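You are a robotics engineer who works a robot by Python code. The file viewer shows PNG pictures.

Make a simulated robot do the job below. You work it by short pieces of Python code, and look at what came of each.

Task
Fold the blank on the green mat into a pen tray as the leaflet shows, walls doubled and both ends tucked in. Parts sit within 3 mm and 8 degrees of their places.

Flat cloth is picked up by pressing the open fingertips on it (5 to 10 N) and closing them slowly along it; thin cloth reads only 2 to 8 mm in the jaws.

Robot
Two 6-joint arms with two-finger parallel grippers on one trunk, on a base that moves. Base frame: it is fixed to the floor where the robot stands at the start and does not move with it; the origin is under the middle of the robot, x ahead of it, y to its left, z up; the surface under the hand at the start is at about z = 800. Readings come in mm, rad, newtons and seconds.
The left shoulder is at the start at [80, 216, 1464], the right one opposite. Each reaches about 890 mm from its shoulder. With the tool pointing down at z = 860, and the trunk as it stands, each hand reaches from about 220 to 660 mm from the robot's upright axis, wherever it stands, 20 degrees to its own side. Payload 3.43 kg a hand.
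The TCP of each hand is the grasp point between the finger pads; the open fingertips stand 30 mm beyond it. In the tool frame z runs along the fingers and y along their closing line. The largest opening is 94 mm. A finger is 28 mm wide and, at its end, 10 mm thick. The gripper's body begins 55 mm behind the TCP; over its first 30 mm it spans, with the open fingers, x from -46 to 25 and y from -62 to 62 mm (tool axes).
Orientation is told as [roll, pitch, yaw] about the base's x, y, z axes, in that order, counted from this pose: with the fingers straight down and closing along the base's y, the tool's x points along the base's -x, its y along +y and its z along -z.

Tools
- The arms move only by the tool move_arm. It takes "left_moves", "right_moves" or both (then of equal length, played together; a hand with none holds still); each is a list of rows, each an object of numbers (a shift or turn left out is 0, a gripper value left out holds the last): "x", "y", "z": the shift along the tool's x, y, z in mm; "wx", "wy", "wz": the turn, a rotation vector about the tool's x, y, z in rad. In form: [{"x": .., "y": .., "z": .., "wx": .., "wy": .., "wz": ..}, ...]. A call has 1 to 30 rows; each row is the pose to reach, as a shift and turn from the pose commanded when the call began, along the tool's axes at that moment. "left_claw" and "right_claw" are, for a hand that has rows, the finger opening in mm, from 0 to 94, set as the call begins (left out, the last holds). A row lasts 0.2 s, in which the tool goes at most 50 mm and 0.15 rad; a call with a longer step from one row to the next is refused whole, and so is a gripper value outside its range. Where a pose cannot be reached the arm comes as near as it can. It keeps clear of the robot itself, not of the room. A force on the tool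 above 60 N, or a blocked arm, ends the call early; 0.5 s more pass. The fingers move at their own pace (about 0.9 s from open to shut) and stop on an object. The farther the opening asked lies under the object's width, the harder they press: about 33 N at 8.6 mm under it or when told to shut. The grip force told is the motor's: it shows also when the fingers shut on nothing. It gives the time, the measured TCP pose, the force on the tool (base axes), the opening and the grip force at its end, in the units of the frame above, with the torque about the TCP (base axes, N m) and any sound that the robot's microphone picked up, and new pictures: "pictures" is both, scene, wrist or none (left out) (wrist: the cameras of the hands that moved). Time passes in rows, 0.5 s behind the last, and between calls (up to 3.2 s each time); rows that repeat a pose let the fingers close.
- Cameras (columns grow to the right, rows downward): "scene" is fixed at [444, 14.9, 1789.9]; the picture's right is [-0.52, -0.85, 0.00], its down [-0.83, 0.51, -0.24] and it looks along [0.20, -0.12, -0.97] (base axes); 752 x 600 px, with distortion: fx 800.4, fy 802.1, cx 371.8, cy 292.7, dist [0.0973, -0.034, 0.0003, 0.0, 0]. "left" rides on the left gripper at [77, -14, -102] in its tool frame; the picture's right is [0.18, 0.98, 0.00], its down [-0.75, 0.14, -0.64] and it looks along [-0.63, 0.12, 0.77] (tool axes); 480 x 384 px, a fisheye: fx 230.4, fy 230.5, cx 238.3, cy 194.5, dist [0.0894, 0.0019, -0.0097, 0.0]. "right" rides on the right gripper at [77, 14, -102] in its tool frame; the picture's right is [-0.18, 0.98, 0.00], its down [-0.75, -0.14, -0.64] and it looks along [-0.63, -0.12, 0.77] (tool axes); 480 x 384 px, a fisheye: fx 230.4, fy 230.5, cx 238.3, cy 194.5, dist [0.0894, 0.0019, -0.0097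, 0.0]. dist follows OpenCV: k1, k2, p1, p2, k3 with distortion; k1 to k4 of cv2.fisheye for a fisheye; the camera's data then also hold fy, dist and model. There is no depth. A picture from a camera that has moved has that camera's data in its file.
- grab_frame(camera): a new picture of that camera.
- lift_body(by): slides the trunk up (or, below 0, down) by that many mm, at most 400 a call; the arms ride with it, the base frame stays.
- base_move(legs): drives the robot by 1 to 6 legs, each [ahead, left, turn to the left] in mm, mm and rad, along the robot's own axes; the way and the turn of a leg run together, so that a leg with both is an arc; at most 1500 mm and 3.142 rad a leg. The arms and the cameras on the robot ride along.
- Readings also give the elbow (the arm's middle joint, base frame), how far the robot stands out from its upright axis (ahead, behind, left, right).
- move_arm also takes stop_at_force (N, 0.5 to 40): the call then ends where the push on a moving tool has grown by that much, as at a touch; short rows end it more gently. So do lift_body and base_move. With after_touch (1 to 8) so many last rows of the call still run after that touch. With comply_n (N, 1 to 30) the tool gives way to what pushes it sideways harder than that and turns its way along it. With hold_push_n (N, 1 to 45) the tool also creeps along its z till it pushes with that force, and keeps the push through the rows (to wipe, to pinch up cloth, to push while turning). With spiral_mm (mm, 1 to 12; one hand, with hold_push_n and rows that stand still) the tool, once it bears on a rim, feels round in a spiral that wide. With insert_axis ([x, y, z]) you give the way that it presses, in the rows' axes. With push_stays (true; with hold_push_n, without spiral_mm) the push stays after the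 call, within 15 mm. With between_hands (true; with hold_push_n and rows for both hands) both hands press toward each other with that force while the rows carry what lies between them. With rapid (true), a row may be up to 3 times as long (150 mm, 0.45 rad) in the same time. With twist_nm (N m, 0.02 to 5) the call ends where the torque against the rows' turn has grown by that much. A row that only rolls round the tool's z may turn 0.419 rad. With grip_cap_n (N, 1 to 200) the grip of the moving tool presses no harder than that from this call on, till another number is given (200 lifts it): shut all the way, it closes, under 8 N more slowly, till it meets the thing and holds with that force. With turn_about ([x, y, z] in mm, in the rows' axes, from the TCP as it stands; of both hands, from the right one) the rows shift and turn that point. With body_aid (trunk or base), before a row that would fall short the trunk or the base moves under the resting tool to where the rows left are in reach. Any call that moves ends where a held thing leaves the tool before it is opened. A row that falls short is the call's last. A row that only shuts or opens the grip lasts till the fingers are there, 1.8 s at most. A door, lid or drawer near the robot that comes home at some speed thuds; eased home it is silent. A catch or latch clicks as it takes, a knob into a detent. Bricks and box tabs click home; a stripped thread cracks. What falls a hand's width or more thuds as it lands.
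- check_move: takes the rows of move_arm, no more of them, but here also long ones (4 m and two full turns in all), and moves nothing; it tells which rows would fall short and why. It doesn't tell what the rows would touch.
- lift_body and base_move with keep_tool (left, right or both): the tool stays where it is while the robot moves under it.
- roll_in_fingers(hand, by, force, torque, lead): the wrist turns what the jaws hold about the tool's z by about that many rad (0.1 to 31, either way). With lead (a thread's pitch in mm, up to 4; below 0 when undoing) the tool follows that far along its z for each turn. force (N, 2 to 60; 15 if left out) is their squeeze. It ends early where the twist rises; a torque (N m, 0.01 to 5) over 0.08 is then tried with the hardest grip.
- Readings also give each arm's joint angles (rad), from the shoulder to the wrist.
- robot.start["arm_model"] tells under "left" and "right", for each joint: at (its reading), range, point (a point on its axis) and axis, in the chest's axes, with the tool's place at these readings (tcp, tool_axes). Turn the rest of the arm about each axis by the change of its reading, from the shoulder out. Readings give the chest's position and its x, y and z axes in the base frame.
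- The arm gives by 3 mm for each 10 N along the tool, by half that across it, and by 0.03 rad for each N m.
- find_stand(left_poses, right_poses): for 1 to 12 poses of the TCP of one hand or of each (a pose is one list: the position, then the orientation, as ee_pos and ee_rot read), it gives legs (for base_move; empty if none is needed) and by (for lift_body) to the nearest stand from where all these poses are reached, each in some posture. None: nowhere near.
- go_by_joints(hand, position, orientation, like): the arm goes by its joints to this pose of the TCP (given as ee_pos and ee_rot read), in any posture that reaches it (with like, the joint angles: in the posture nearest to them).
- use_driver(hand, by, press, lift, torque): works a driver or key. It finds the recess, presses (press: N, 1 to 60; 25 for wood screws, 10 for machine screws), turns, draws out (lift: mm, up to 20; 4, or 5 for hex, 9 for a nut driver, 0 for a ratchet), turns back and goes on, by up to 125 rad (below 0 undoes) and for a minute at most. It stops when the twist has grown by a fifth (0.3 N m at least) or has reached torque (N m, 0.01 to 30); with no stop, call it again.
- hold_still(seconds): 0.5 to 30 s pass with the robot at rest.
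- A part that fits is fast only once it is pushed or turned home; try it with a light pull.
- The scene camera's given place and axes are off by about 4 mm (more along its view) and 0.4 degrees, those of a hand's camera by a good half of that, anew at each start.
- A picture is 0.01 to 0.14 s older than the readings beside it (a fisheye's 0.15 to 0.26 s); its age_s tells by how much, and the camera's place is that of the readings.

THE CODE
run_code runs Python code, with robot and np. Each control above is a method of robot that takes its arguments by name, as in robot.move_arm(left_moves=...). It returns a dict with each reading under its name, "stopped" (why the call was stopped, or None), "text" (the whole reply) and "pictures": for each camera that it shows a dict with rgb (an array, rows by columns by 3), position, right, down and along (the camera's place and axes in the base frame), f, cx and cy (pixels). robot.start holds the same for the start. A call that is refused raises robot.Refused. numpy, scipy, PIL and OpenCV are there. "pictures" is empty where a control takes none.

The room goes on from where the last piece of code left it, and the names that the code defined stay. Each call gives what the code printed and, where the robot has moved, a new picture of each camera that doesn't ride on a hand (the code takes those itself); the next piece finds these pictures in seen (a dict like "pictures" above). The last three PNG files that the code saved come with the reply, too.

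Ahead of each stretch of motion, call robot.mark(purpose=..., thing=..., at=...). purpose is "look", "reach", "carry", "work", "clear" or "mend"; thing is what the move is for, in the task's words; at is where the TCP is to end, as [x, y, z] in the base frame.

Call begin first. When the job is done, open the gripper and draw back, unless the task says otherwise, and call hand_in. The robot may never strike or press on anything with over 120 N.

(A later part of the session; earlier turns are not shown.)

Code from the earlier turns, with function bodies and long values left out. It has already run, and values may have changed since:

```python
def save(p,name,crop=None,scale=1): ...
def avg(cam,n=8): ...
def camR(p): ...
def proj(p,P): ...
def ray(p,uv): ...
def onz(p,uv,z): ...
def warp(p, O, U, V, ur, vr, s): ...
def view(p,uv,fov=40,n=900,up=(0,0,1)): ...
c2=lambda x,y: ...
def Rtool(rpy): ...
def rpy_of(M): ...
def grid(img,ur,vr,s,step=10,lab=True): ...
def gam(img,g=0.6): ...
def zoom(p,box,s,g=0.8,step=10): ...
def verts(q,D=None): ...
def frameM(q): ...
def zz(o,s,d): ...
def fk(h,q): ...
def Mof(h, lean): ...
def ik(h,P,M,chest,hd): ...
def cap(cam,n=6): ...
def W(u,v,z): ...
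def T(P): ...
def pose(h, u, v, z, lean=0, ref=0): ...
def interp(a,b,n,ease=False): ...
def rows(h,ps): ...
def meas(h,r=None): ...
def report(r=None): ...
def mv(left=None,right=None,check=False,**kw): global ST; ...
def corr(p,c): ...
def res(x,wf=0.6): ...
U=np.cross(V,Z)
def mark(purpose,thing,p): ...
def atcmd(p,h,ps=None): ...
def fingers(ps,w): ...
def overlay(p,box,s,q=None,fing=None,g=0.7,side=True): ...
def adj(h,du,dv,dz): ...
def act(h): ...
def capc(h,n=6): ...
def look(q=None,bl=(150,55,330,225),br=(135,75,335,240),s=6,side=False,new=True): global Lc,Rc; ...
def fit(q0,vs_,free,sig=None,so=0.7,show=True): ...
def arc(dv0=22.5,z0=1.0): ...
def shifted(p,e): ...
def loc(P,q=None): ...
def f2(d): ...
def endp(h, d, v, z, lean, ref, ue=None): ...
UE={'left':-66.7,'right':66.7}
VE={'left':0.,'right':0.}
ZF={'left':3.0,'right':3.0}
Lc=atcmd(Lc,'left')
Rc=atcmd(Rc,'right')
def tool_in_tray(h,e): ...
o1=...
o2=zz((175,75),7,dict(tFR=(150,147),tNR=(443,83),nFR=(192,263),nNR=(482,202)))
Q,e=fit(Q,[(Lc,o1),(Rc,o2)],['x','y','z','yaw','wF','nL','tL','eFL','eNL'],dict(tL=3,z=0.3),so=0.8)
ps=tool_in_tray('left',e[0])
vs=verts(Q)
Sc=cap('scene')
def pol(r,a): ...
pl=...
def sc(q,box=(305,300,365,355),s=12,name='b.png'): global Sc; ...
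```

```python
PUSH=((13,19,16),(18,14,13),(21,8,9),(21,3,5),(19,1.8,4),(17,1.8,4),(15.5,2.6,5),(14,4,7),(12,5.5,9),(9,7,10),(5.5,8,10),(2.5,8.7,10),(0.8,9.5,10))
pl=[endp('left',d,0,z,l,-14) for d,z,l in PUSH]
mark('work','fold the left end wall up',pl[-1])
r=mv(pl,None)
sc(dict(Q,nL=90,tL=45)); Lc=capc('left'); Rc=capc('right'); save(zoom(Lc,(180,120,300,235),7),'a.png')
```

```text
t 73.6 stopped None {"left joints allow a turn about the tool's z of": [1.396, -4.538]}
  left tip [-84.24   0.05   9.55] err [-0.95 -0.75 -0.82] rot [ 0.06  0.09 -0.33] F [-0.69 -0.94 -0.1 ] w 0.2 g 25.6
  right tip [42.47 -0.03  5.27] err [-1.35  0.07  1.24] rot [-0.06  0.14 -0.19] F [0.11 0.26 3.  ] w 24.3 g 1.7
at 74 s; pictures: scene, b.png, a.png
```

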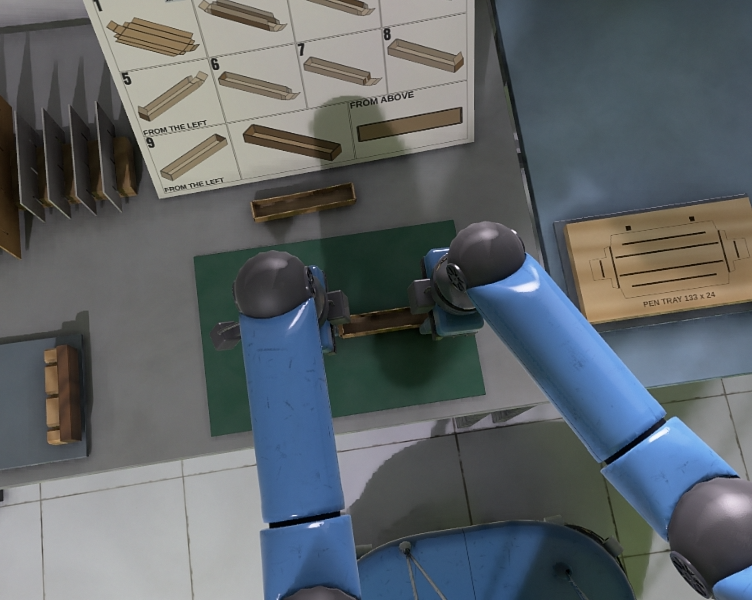

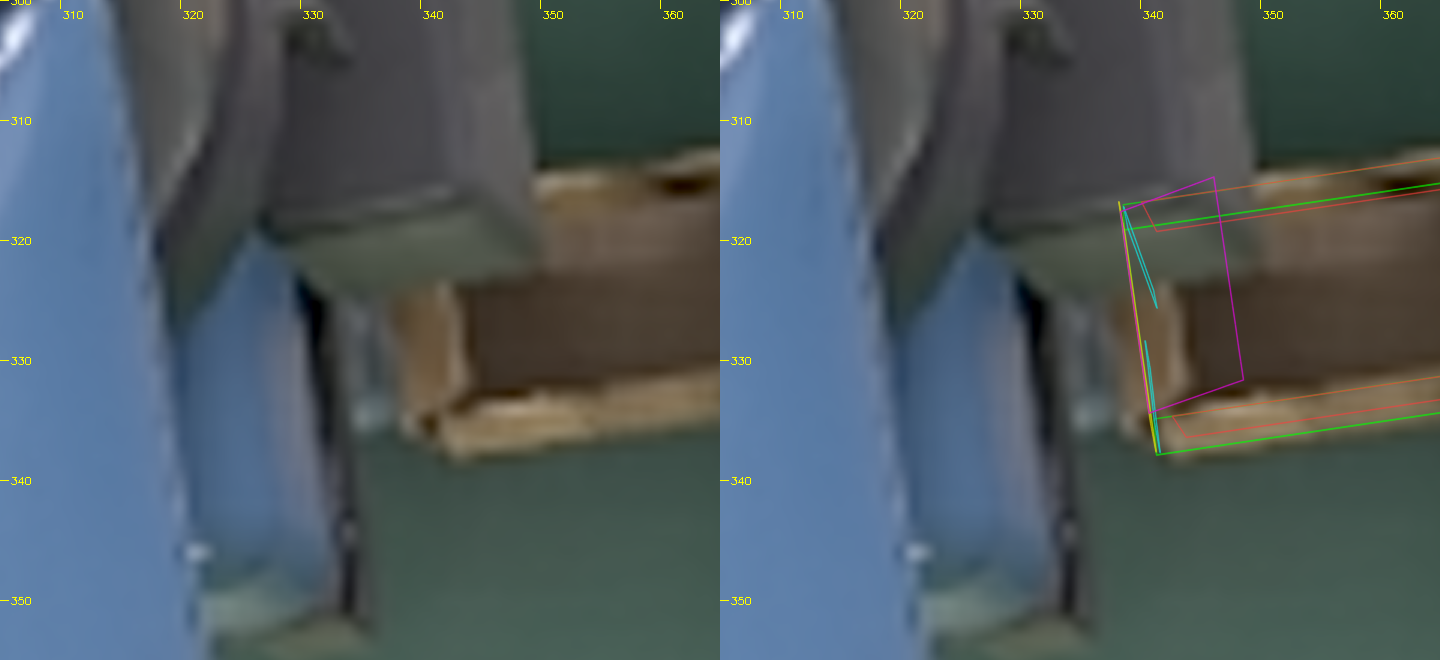

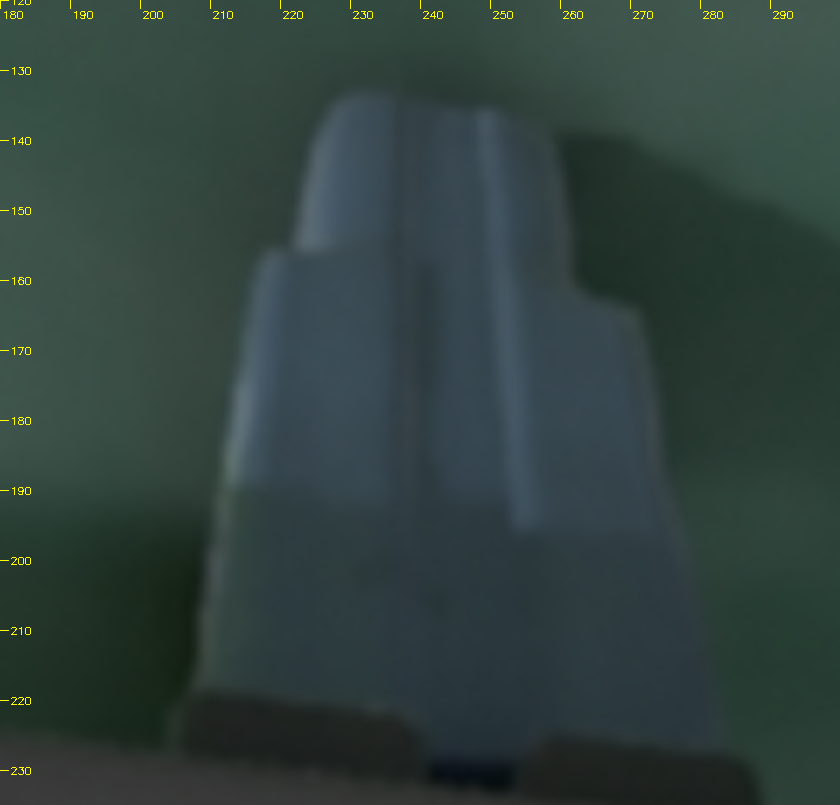

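```python
UE['left']=-67.7
WIPE=((0.7,11,9),(0.5,14,7),(0,17,5),(-2,19,3),(-5,19.6,1),(-10,19.6,0),(-17,19.3,0),(-24,19,0),(-30,18.6,0),(-33.5,18,0),(-35,17.6,0))
pl=[endp('left',d,0.3,z,l,-14) for d,z,l in WIPE]
mark('work','fold the left tuck flap over the ears',pl[-1])
r=mv(pl,None)
look(dict(Q,nL=90,tL=88),bl=(205,85,290,170),br=(185,100,270,235),s=9,side=True)
```

```text
t 77.0 stopped None {"left joints allow a turn about the tool's z of": [1.571, -2.443]}
  left tip [-47.53   0.07  21.8 ] err [-0.83 -1.03  0.9 ] rot [ 0.23  0.23 -0.34] F [-0.61 -0.36 -0.6 ] w 0.2 g 25.6
  right tip [42.47 -0.03  5.27] err [-1.35  0.07  1.24] rot [-0.06  0.14 -0.19] F [ 0.73 -0.45  3.4 ] w 24.3 g 1.9
cam off [ 0.61 -1.36  0.4 ] [-0.33 -0.3  -0.15]
at 77 s; pictures: scene, a.png, b.png
```

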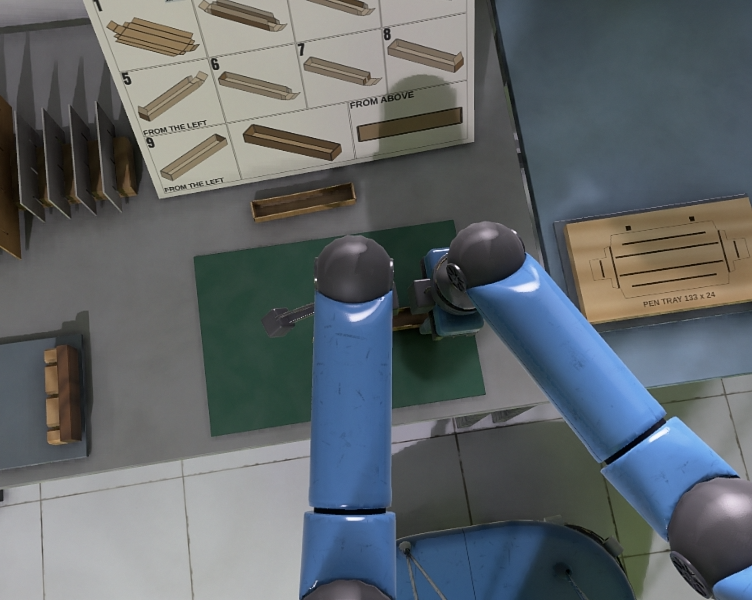

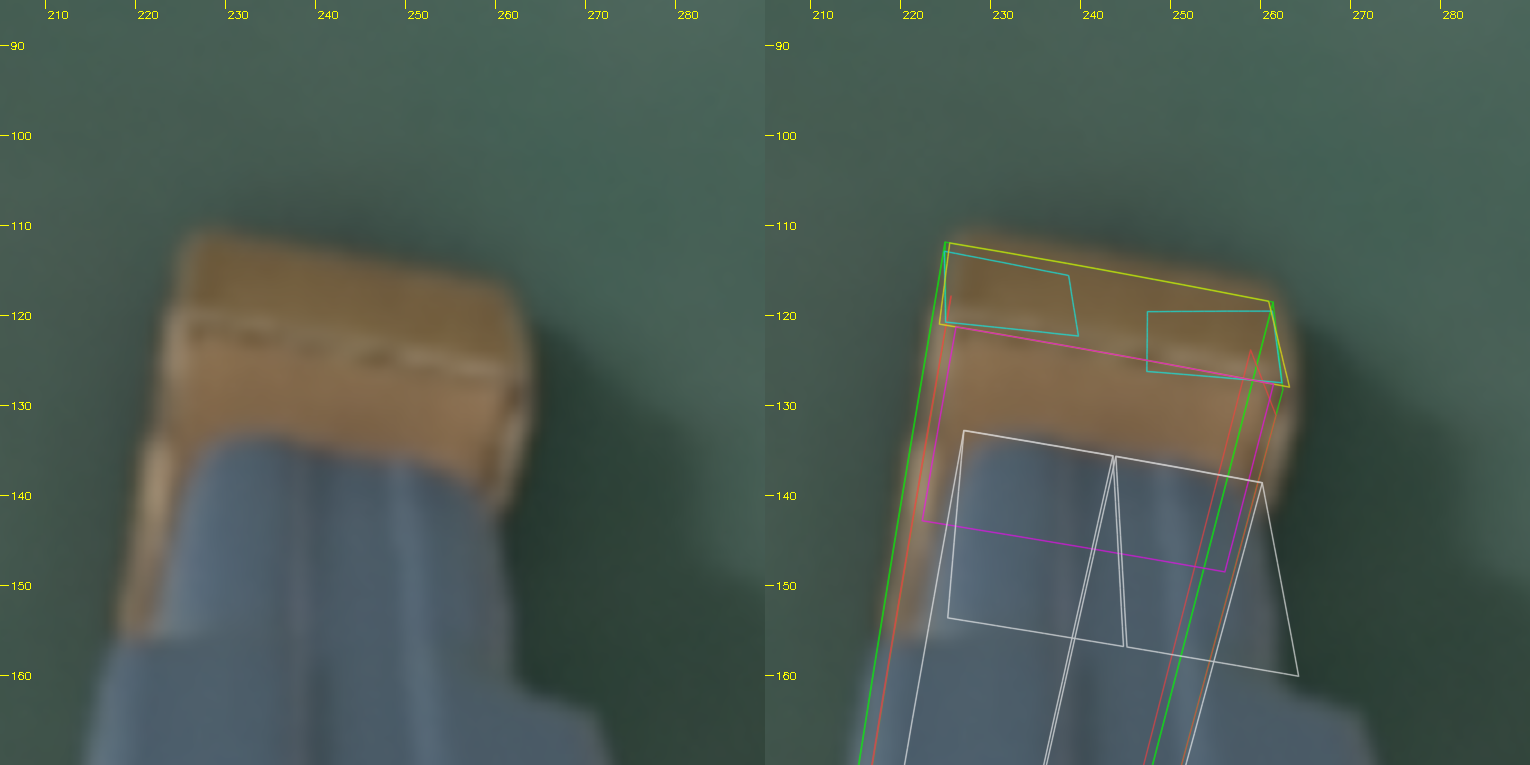

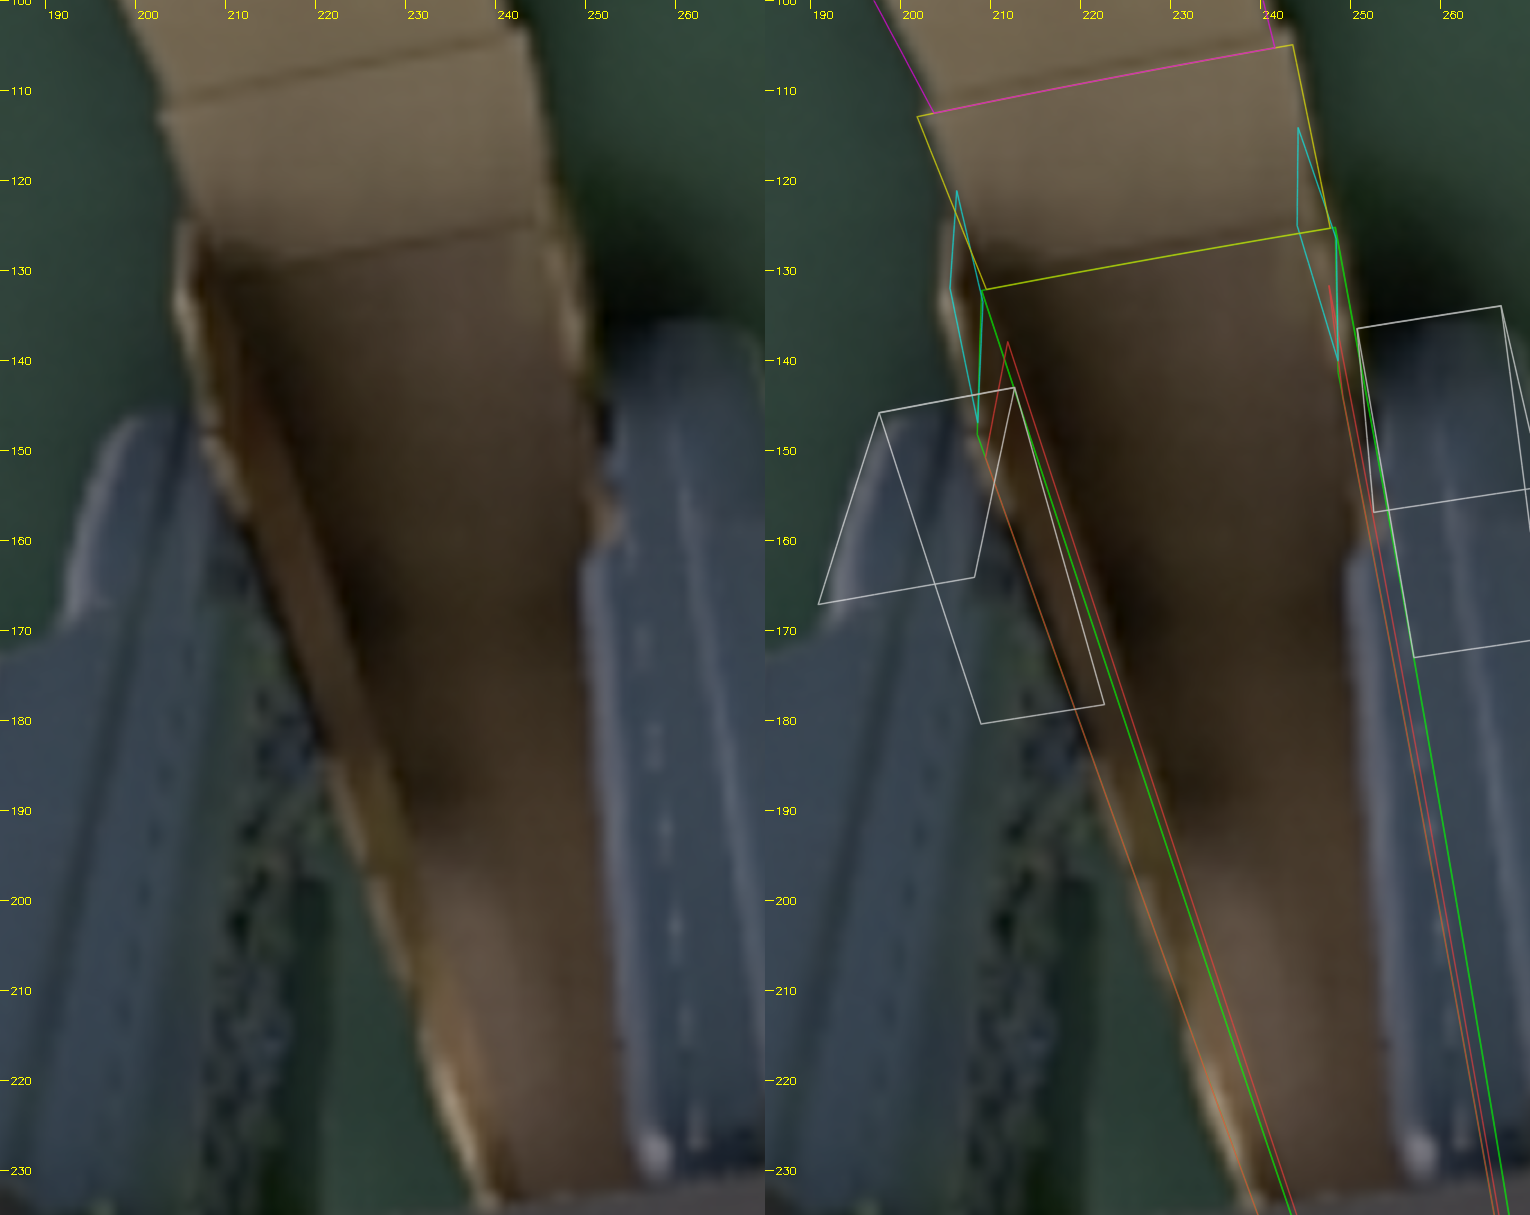

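```python
DOWN=((-7.5,16.4),(-8,15),(-8.2,13.3),(-8,11.3),(-7.3,9),(-6.4,6.5),(-5.4,4),(-4.5,2.2),(-3.8,1.2))
pl=[endp('left',d,0,z,0,14) for d,z in DOWN]
mark('work','tuck the left flap down inside',pl[-1])
r=mv(pl+[pl[-1]]*2,None)
look(dict(Q,nL=90,tL=170),bl=(205,95,290,180),br=(185,100,270,235),s=9,side=True)
```

```text
t 79.3 stopped None {'left_mean force': [-0.19, 0.16, -0.21], 'right_mean force': [-0.19, -0.26, 3.66], "left joints allow a turn about the tool's z of": [1.571, -4.363]}
  left tip [-49.36   0.76   5.6 ] err [ 0.54 -0.04  1.1 ] rot [ 0.12  0.23 -0.34] F [ 0.04  1.21 -0.4 ] w 0.2 g 25.2
  right tip [42.47 -0.03  5.27] err [-1.35  0.07  1.24] rot [-0.06  0.14 -0.19] F [ 0.13 -0.05  2.9 ] w 24.4 g 1.2
cam off [0.62 0.09 1.  ] [-0.21 -0.36  0.04]
at 79 s; pictures: scene, a.png, b.png
```

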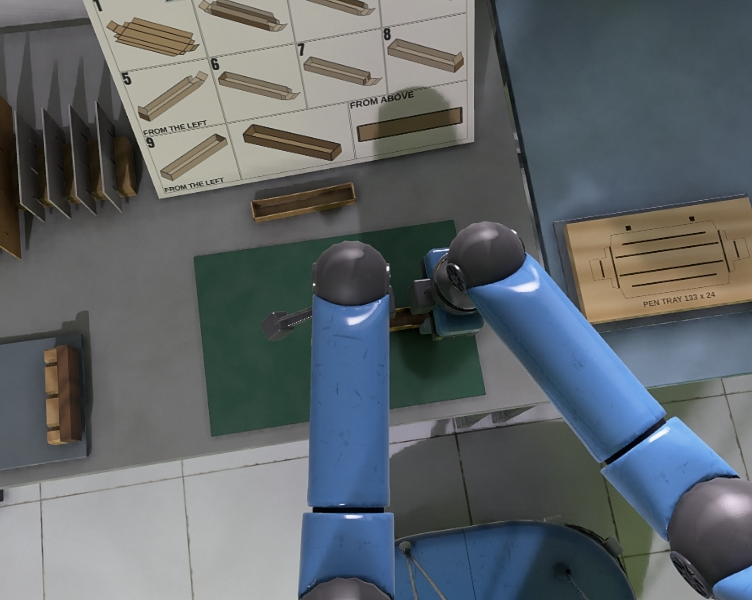

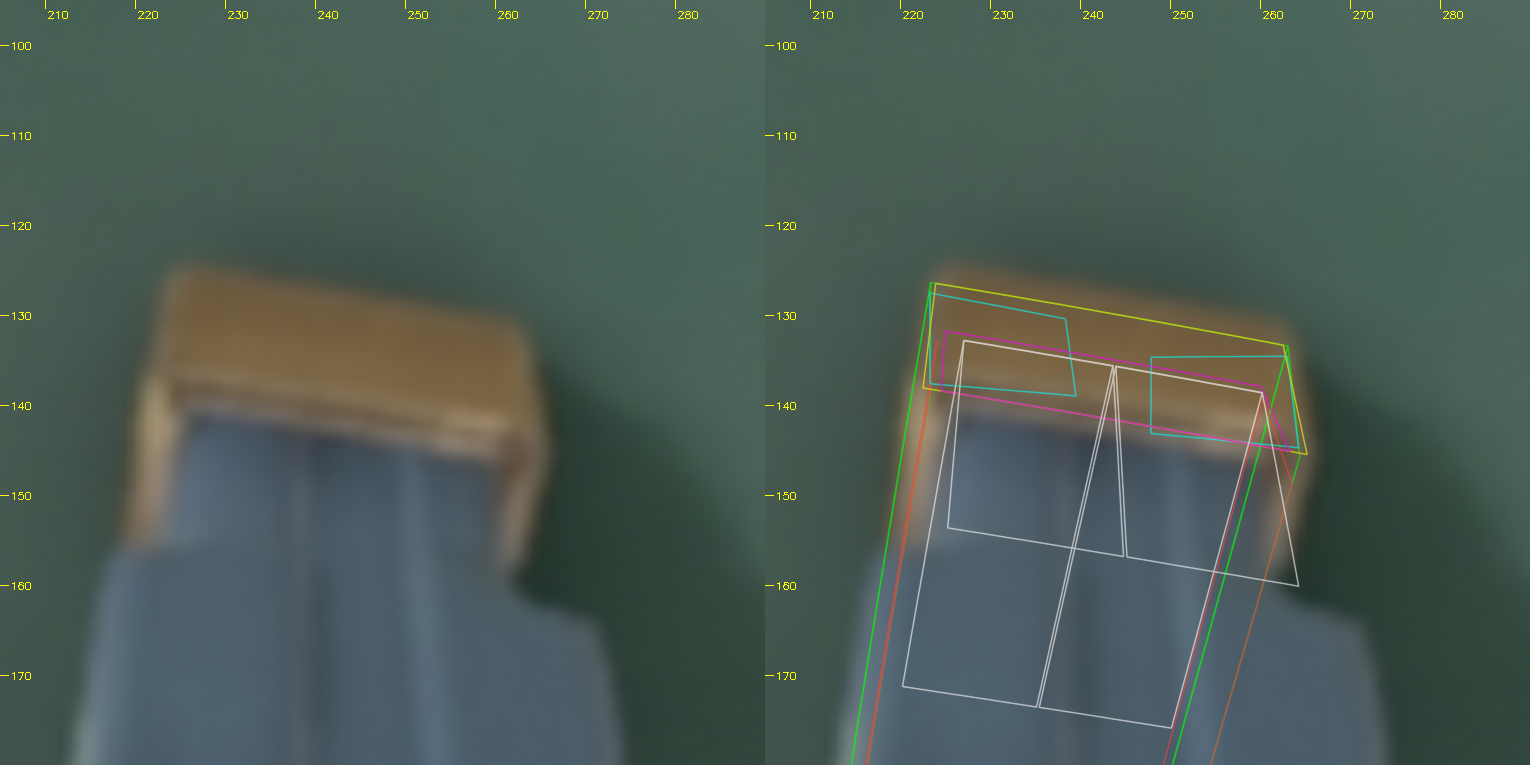

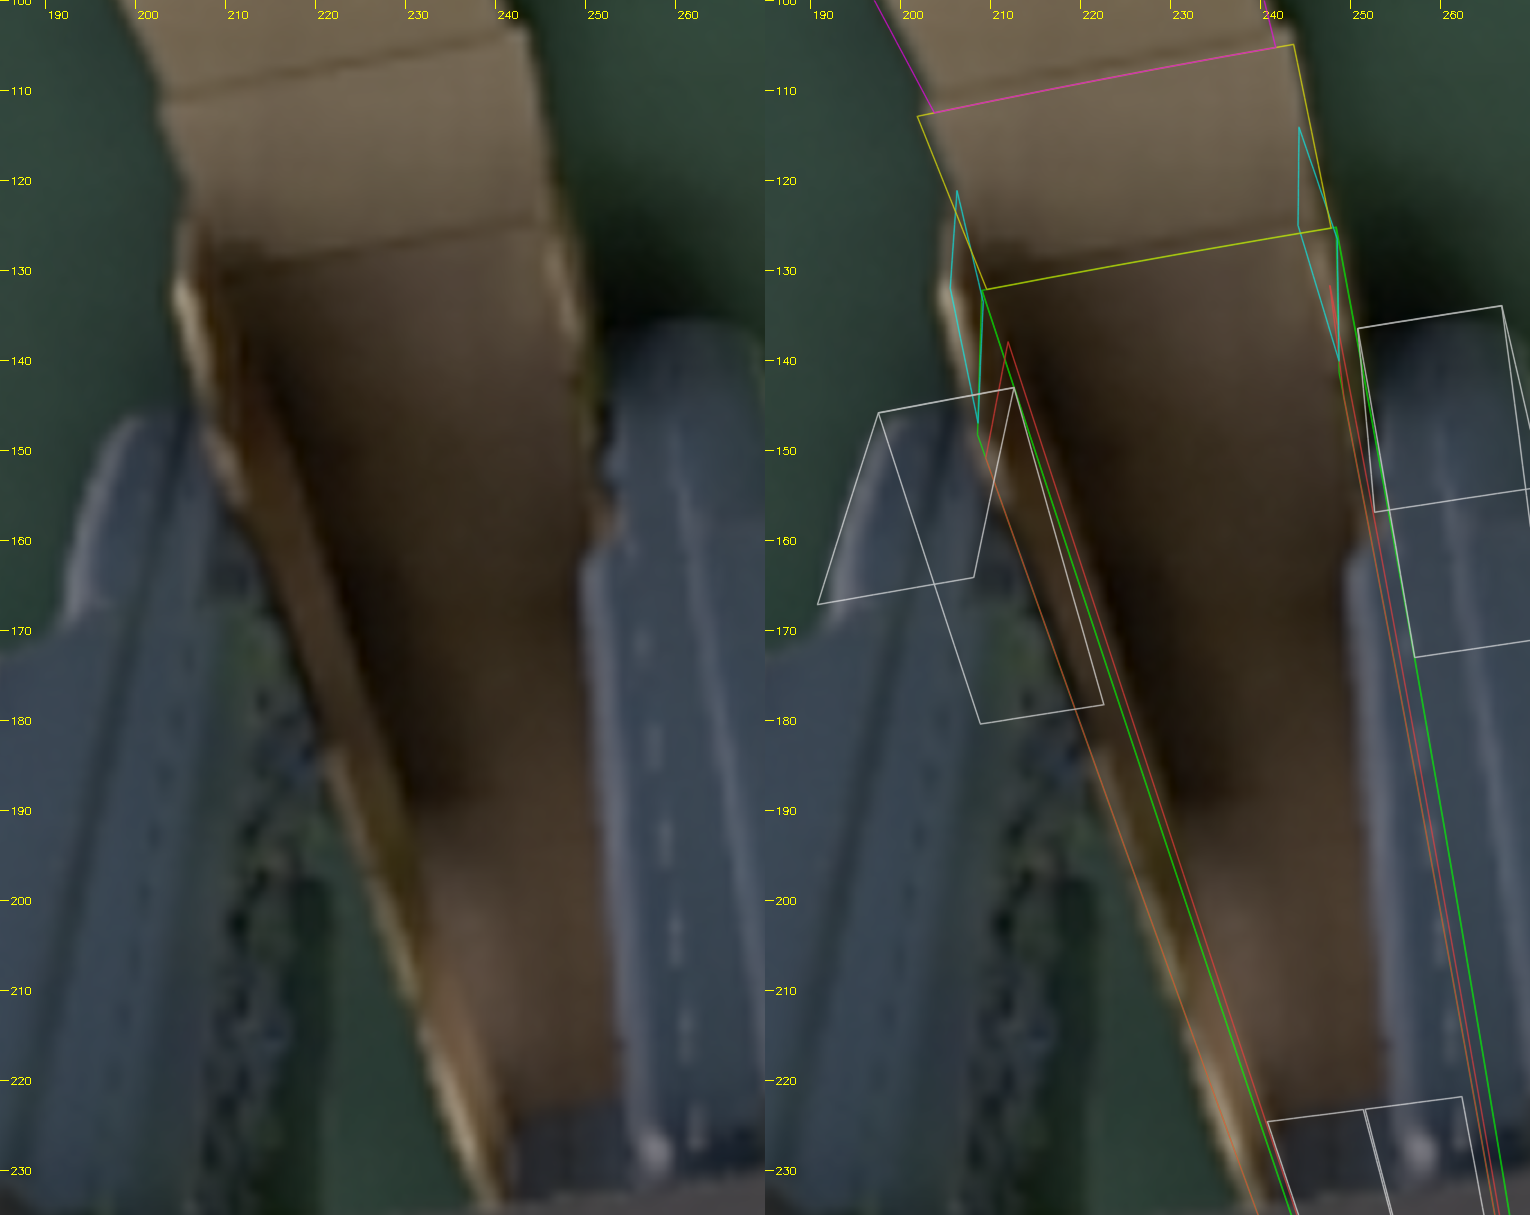

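```python
pl=[endp('left',d,0,z,l,14) for d,z,l in((-3.2,0.7,-0.5),(-2.6,0.3,-1),(-2,0.2,-1),(-1.5,0.2,-1),(-1.1,0.2,-1))]
mark('work','press the left tuck flap home',pl[-1])
r=mv(pl+[pl[-1]]*4,None); print([l for l in r['text'].split('\n') if 'sound' in l or 'click' in l or 'hear' in l])
look(dict(Q,nL=90,tL=178),bl=(205,95,290,180),br=(185,100,270,235),s=9,side=True)
```

```text
t 81.2 stopped None {'left_mean force': [-1.35, -2.85, 2.84], 'right_mean force': [0.99, 0.29, 2.86], "left joints allow a turn about the tool's z of": [1.571, -4.363]}
  left tip [-52.38   0.37   3.4 ] err [ 0.22 -0.43  0.15] rot [ 0.29 -0.2  -0.4 ] F [ 2.28 -0.78  2.8 ] w 0.2 g 25.6
  right tip [42.38 -0.14  5.27] err [-1.43 -0.04  1.24] rot [ 0.    0.2  -0.03] F [-0.45  1.33  3.2 ] w 24.3 g 2.2
[]
cam off [-0.01  0.4  -0.17] [ 0.02 -0.65 -0.14]
at 81 s; pictures: scene, a.png, b.png
```

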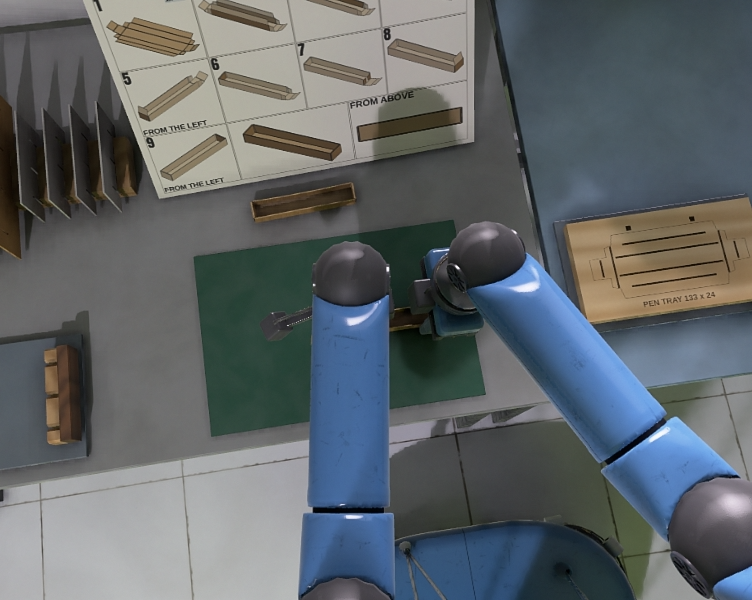

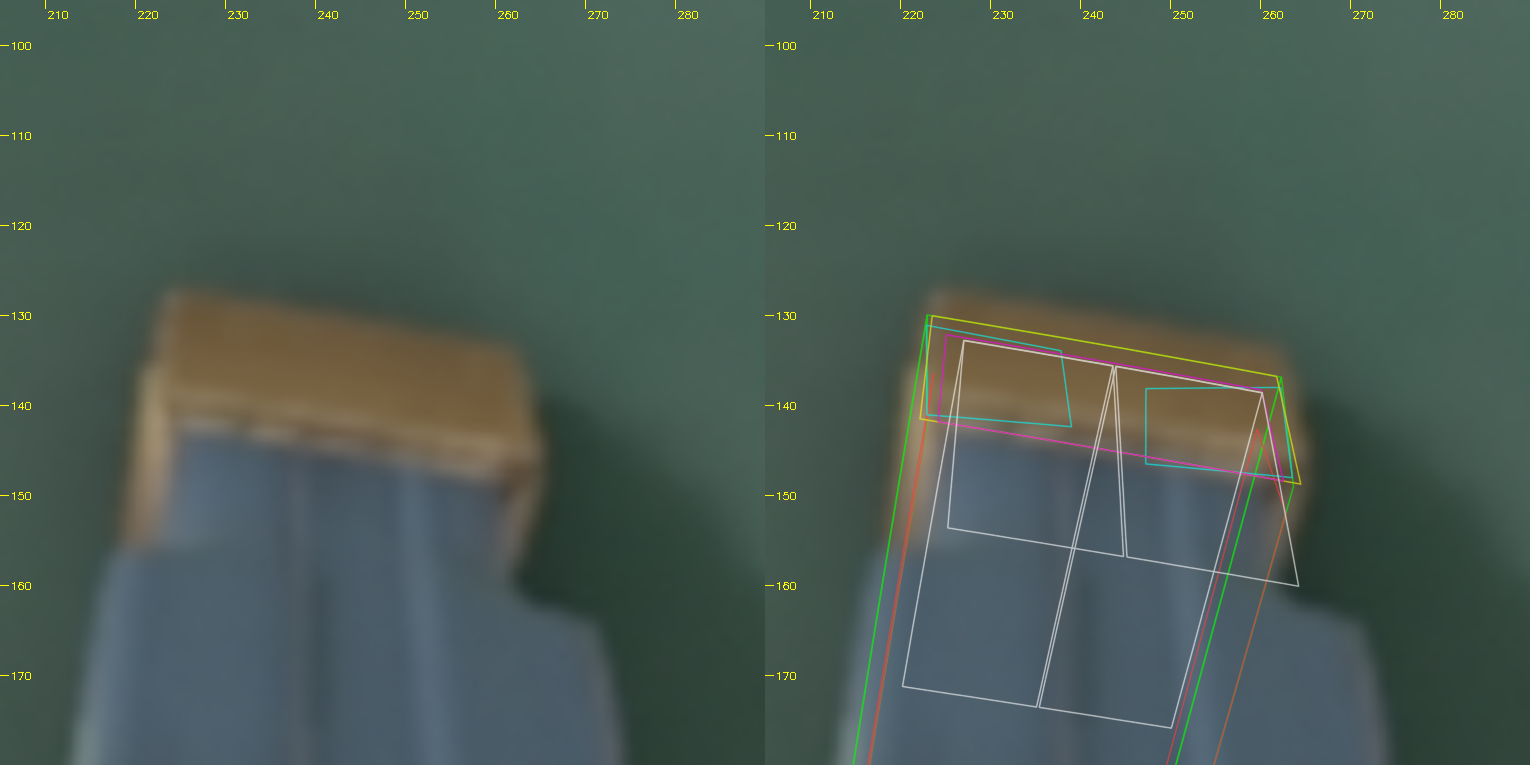

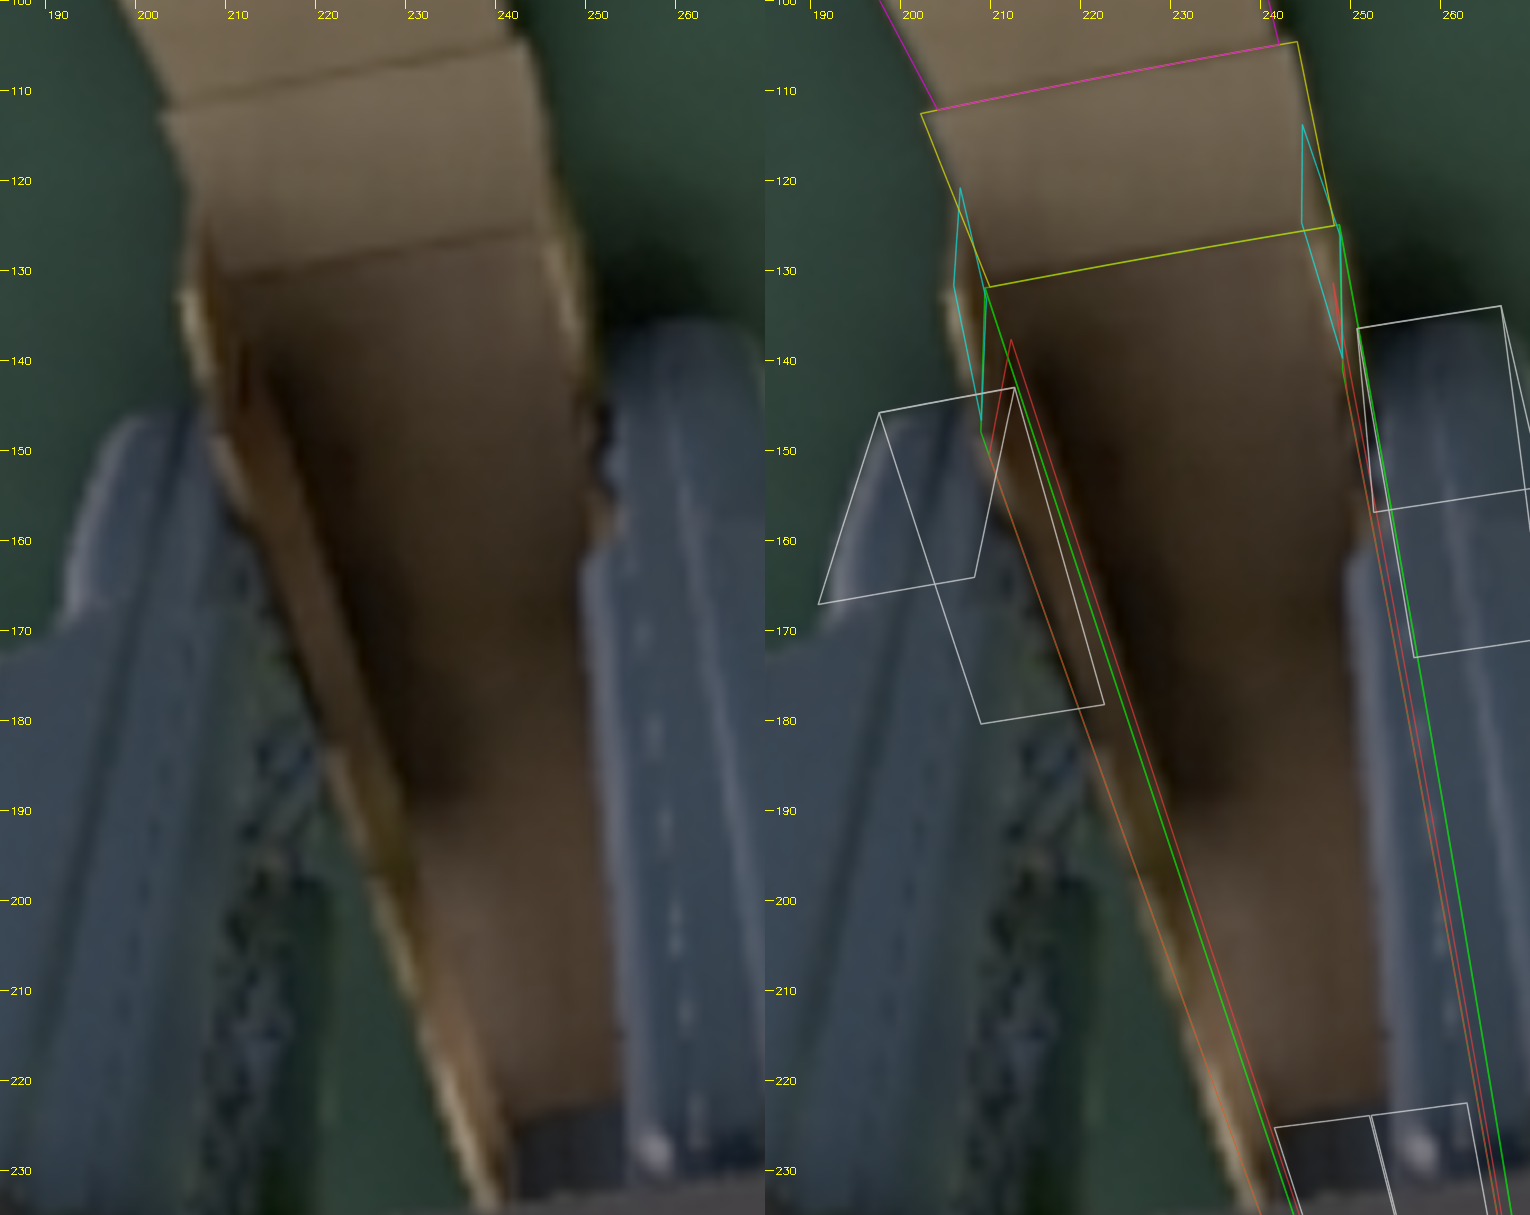

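```python
pl=[endp('left',d,0.2,z,l,14) for d,z,l in((-1.1,1.3,-1),(-0.8,1.9,-1),(-0.5,1.9,-1))]
r=mv(pl+[pl[-1]]*3,None); La=capc('left')
pl=[endp('left',d,0.2,z,l,14) for d,z,l in((-2,1.9,-1),(-5,2,1),(-9,2,4),(-13,2,7),(-16,1.6,10),(-17,1.2,11))]
mark('reach','floor of the tray, to hold it',pl[-1])
r=mv(pl+[pl[-1]]*4,None); Lc=capc('left'); Rc=capc('right')
save(np.hstack([zoom(La,(205,95,290,180),9,.7),zoom(Lc,(205,85,290,170),9,.7)]),'a.png')
```

```text
t 82.9 stopped None {'left_mean force': [-0.39, -1.13, 0.31], 'right_mean force': [0.32, 0.22, 4.03], "left joints allow a turn about the tool's z of": [1.571, -4.363]}
  left tip [-53.8    0.71   5.7 ] err [-0.6  -0.29  0.75] rot [ 0.34 -0.03 -0.29] F [1.55 0.43 0.5 ] w 0.2 g 25.9
  right tip [42.22 -0.13  5.26] err [-1.59 -0.03  1.23] rot [ 0.    0.08 -0.03] F [-0.89  0.06  3.5 ] w 24.3 g 2.0
t 84.9 stopped None {'left_mean force': [0.12, 0.06, 0.07], 'right_mean force': [0.16, 0.12, 3.61], "left joints allow a turn about the tool's z of": [1.396, -4.363]}
  left tip [-37.23   0.61   7.45] err [-0.28 -0.39  0.27] rot [ 0.    0.06 -0.28] F [-0.98 -0.52 -0.6 ] w 0.2 g 25.8
  right tip [42.22 -0.13  5.26] err [-1.59 -0.03  1.23] rot [ 0.    0.08 -0.03] F [-0.88 -0.48  3.9 ] w 24.3 g 1.3
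at 85 s; pictures: scene, a.png
```

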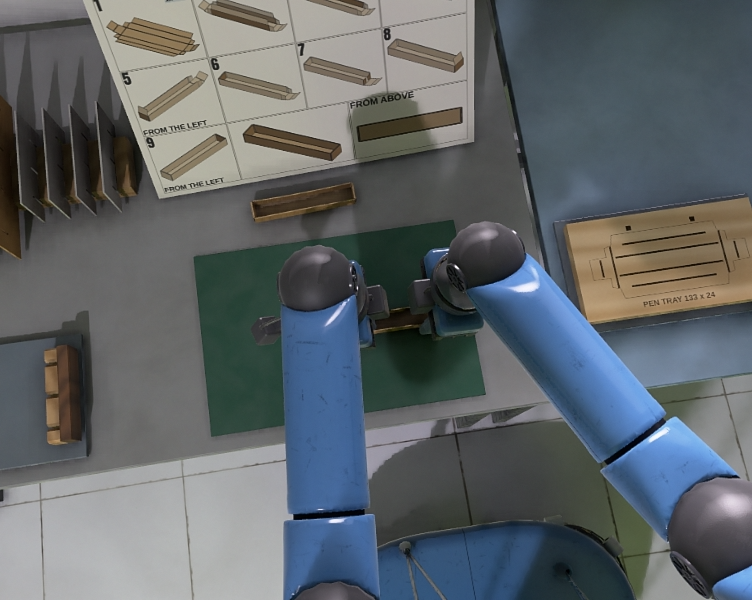

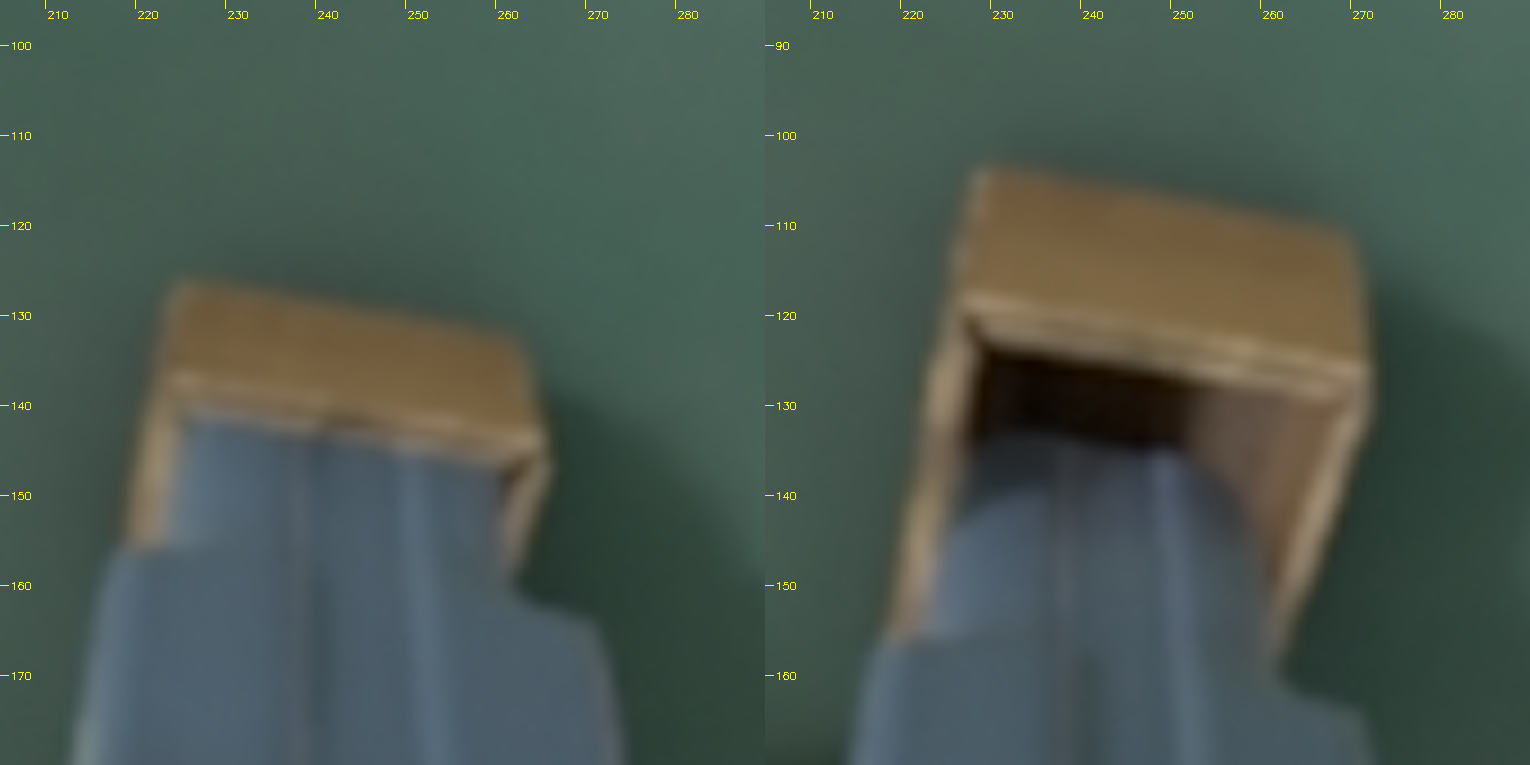

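```python
Q.update(nL=90,tL=180,eFL=90,eNL=90,wF=90,wN=90,iF=180,iN=180)
UE['right']=66.6; VE['right']=-0.3; ZF['right']=3.0
pl=[endp('left',-17,0.2,z,11,14) for z in(0.2,-0.8,-1.6,-2)]; pl+=[pl[-1]]*7
pr=[pose('right',57.6,-0.1,z,10,14) for z in(1.9,2.3,2.7,3.2,4)]+[endp('right',d,0,z,l,-14) for d,z,l in((-34,9,8),(-26,11,4),(-14,11,-1),(-3,10,-6),(2.4,9,-9),(3.4,8.5,-10))]
mark('reach','ears at the right end',pr[-1])
r=mv(pl,pr,right_claw=42)
look(None,bl=(195,85,300,235),br=(175,105,295,235),s=7)
```

```text
t 87.6 stopped None {"left joints allow a turn about the tool's z of": [1.396, -2.618], "right joints allow a turn about the tool's z of": [4.014, -1.92]}
  left tip [-37.45   0.18   5.83] err [-0.5  -0.82  1.86] rot [-0.06  0.17 -0.29] F [ 0.7 -0.9  3.7] w 0.2 g 26.2
  right tip [82.42 -0.25 13.84] err [-1.36  0.05 -0.09] rot [-0.06  0.2  -0.04] F [-0.78 -0.22  0.8 ] w 42.5 g 0.0
cam off [-0.61 -0.66  1.6 ] [ 0.38 -0.48  0.  ]
at 88 s; pictures: scene, a.png, b.png
```

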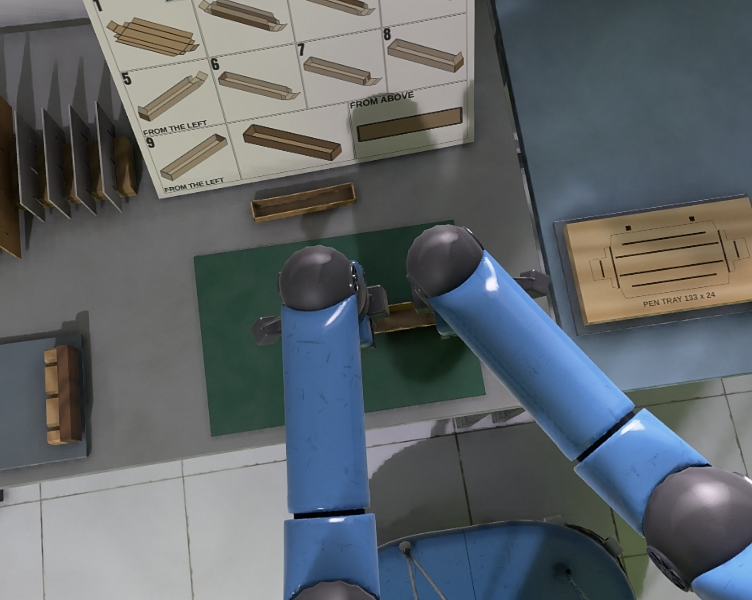

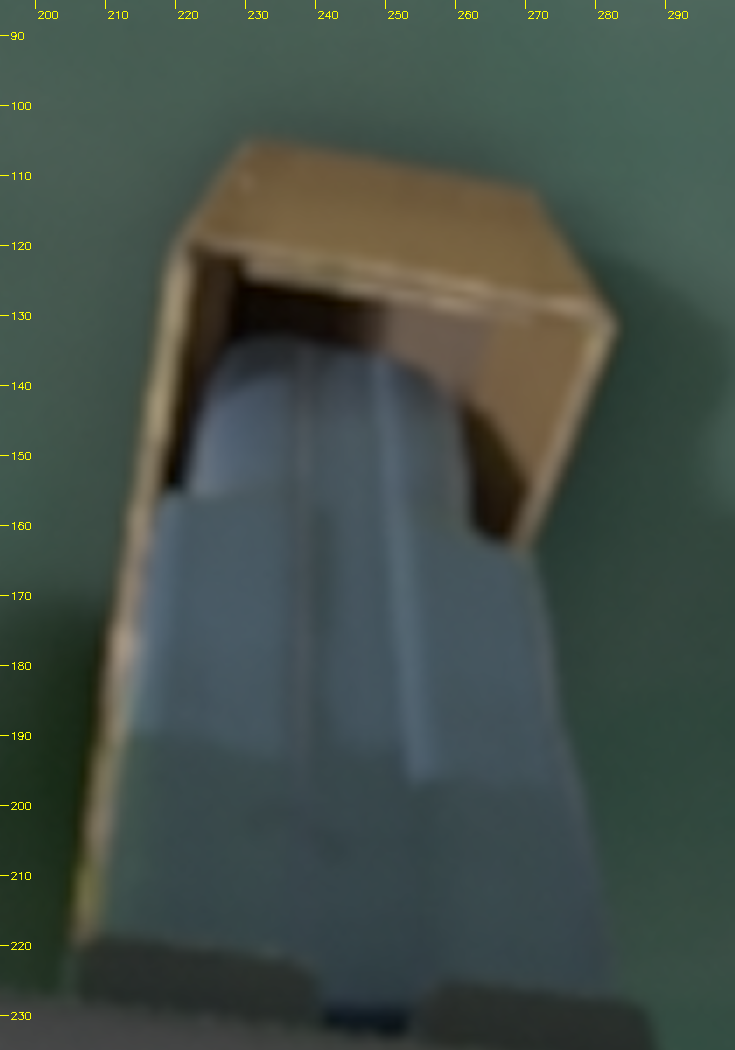

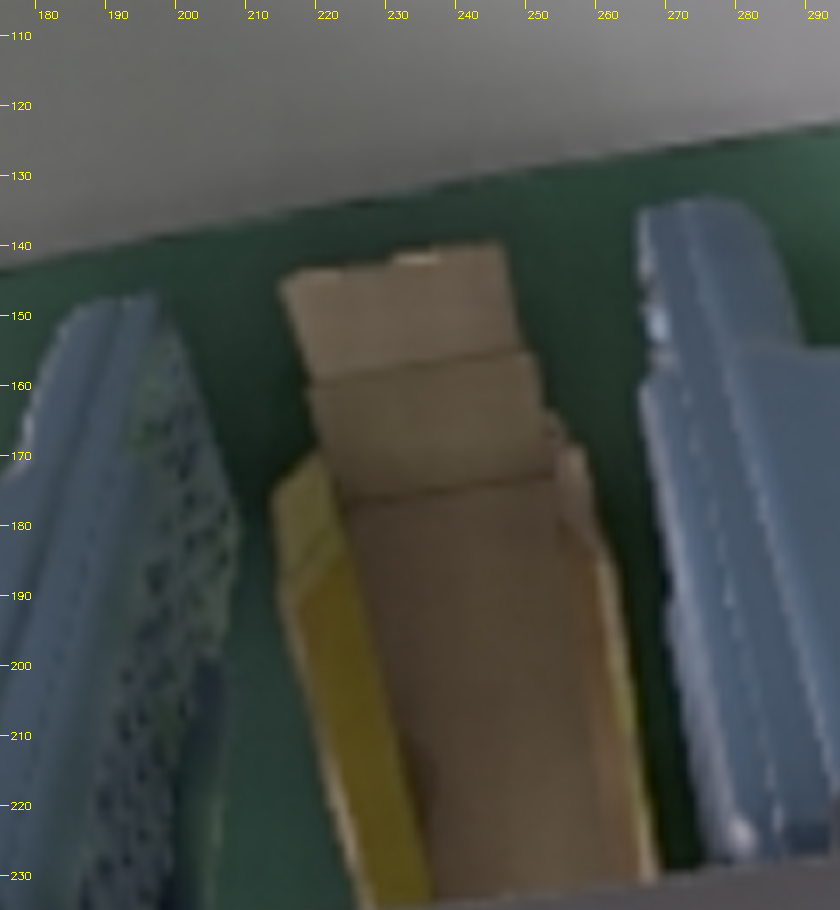

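```python
La,Ra=Lc,Rc
ST=robot.hold_still(seconds=3); report(); Lc=capc('left',10); Rc=capc('right',10)
save(np.hstack([zoom(La,(205,95,295,170),9,.7),zoom(Lc,(205,95,295,170),9,.7)]),'a.png')
save(np.hstack([zoom(Ra,(195,130,280,235),9,.6),zoom(Rc,(195,130,280,235),9,.6)]),'b.png')
o2=zz((175,105),7,dict(tFR=(278,275),tNR=(503,242),nFR=(303,388),nNR=(535,349),bFR=(340,502),bNR=(556,473),e1FR=(273,488),e1NR=(575,447)))
Q,e=fit(Q,[(Ra,o2)],['x','y','wF','wN','nR'],so=0.3)
```

```text
t 91.3 stopped None {'left_mean force': [-0.84, 0.29, 4.22], 'right_mean force': [0.06, 0.2, -0.12]}
  left tip [-37.38   0.57   5.83] err [-0.43 -0.43  1.86] rot [ 0.    0.17 -0.28] F [0.85 0.03 3.7 ] w 0.2 g 25.5
  right tip [82.42 -0.1  13.83] err [-1.37  0.2  -0.1 ] rot [ 0.    0.32 -0.14] F [ 0.21 -0.24 -0.1 ] w 42.5 g 0.0
x 605.5+-0.4; y -116.7+-0.4; wF 72.1+-1.9; wN 75.4+-1.7; nR 10.4+-1.0
centre [-0.15  1.22  3.11] hand offs [[-0.0, -0.0, 0.07]] rms 0.75
outliers []
at 91 s; pictures: scene, a.png, b.png
```

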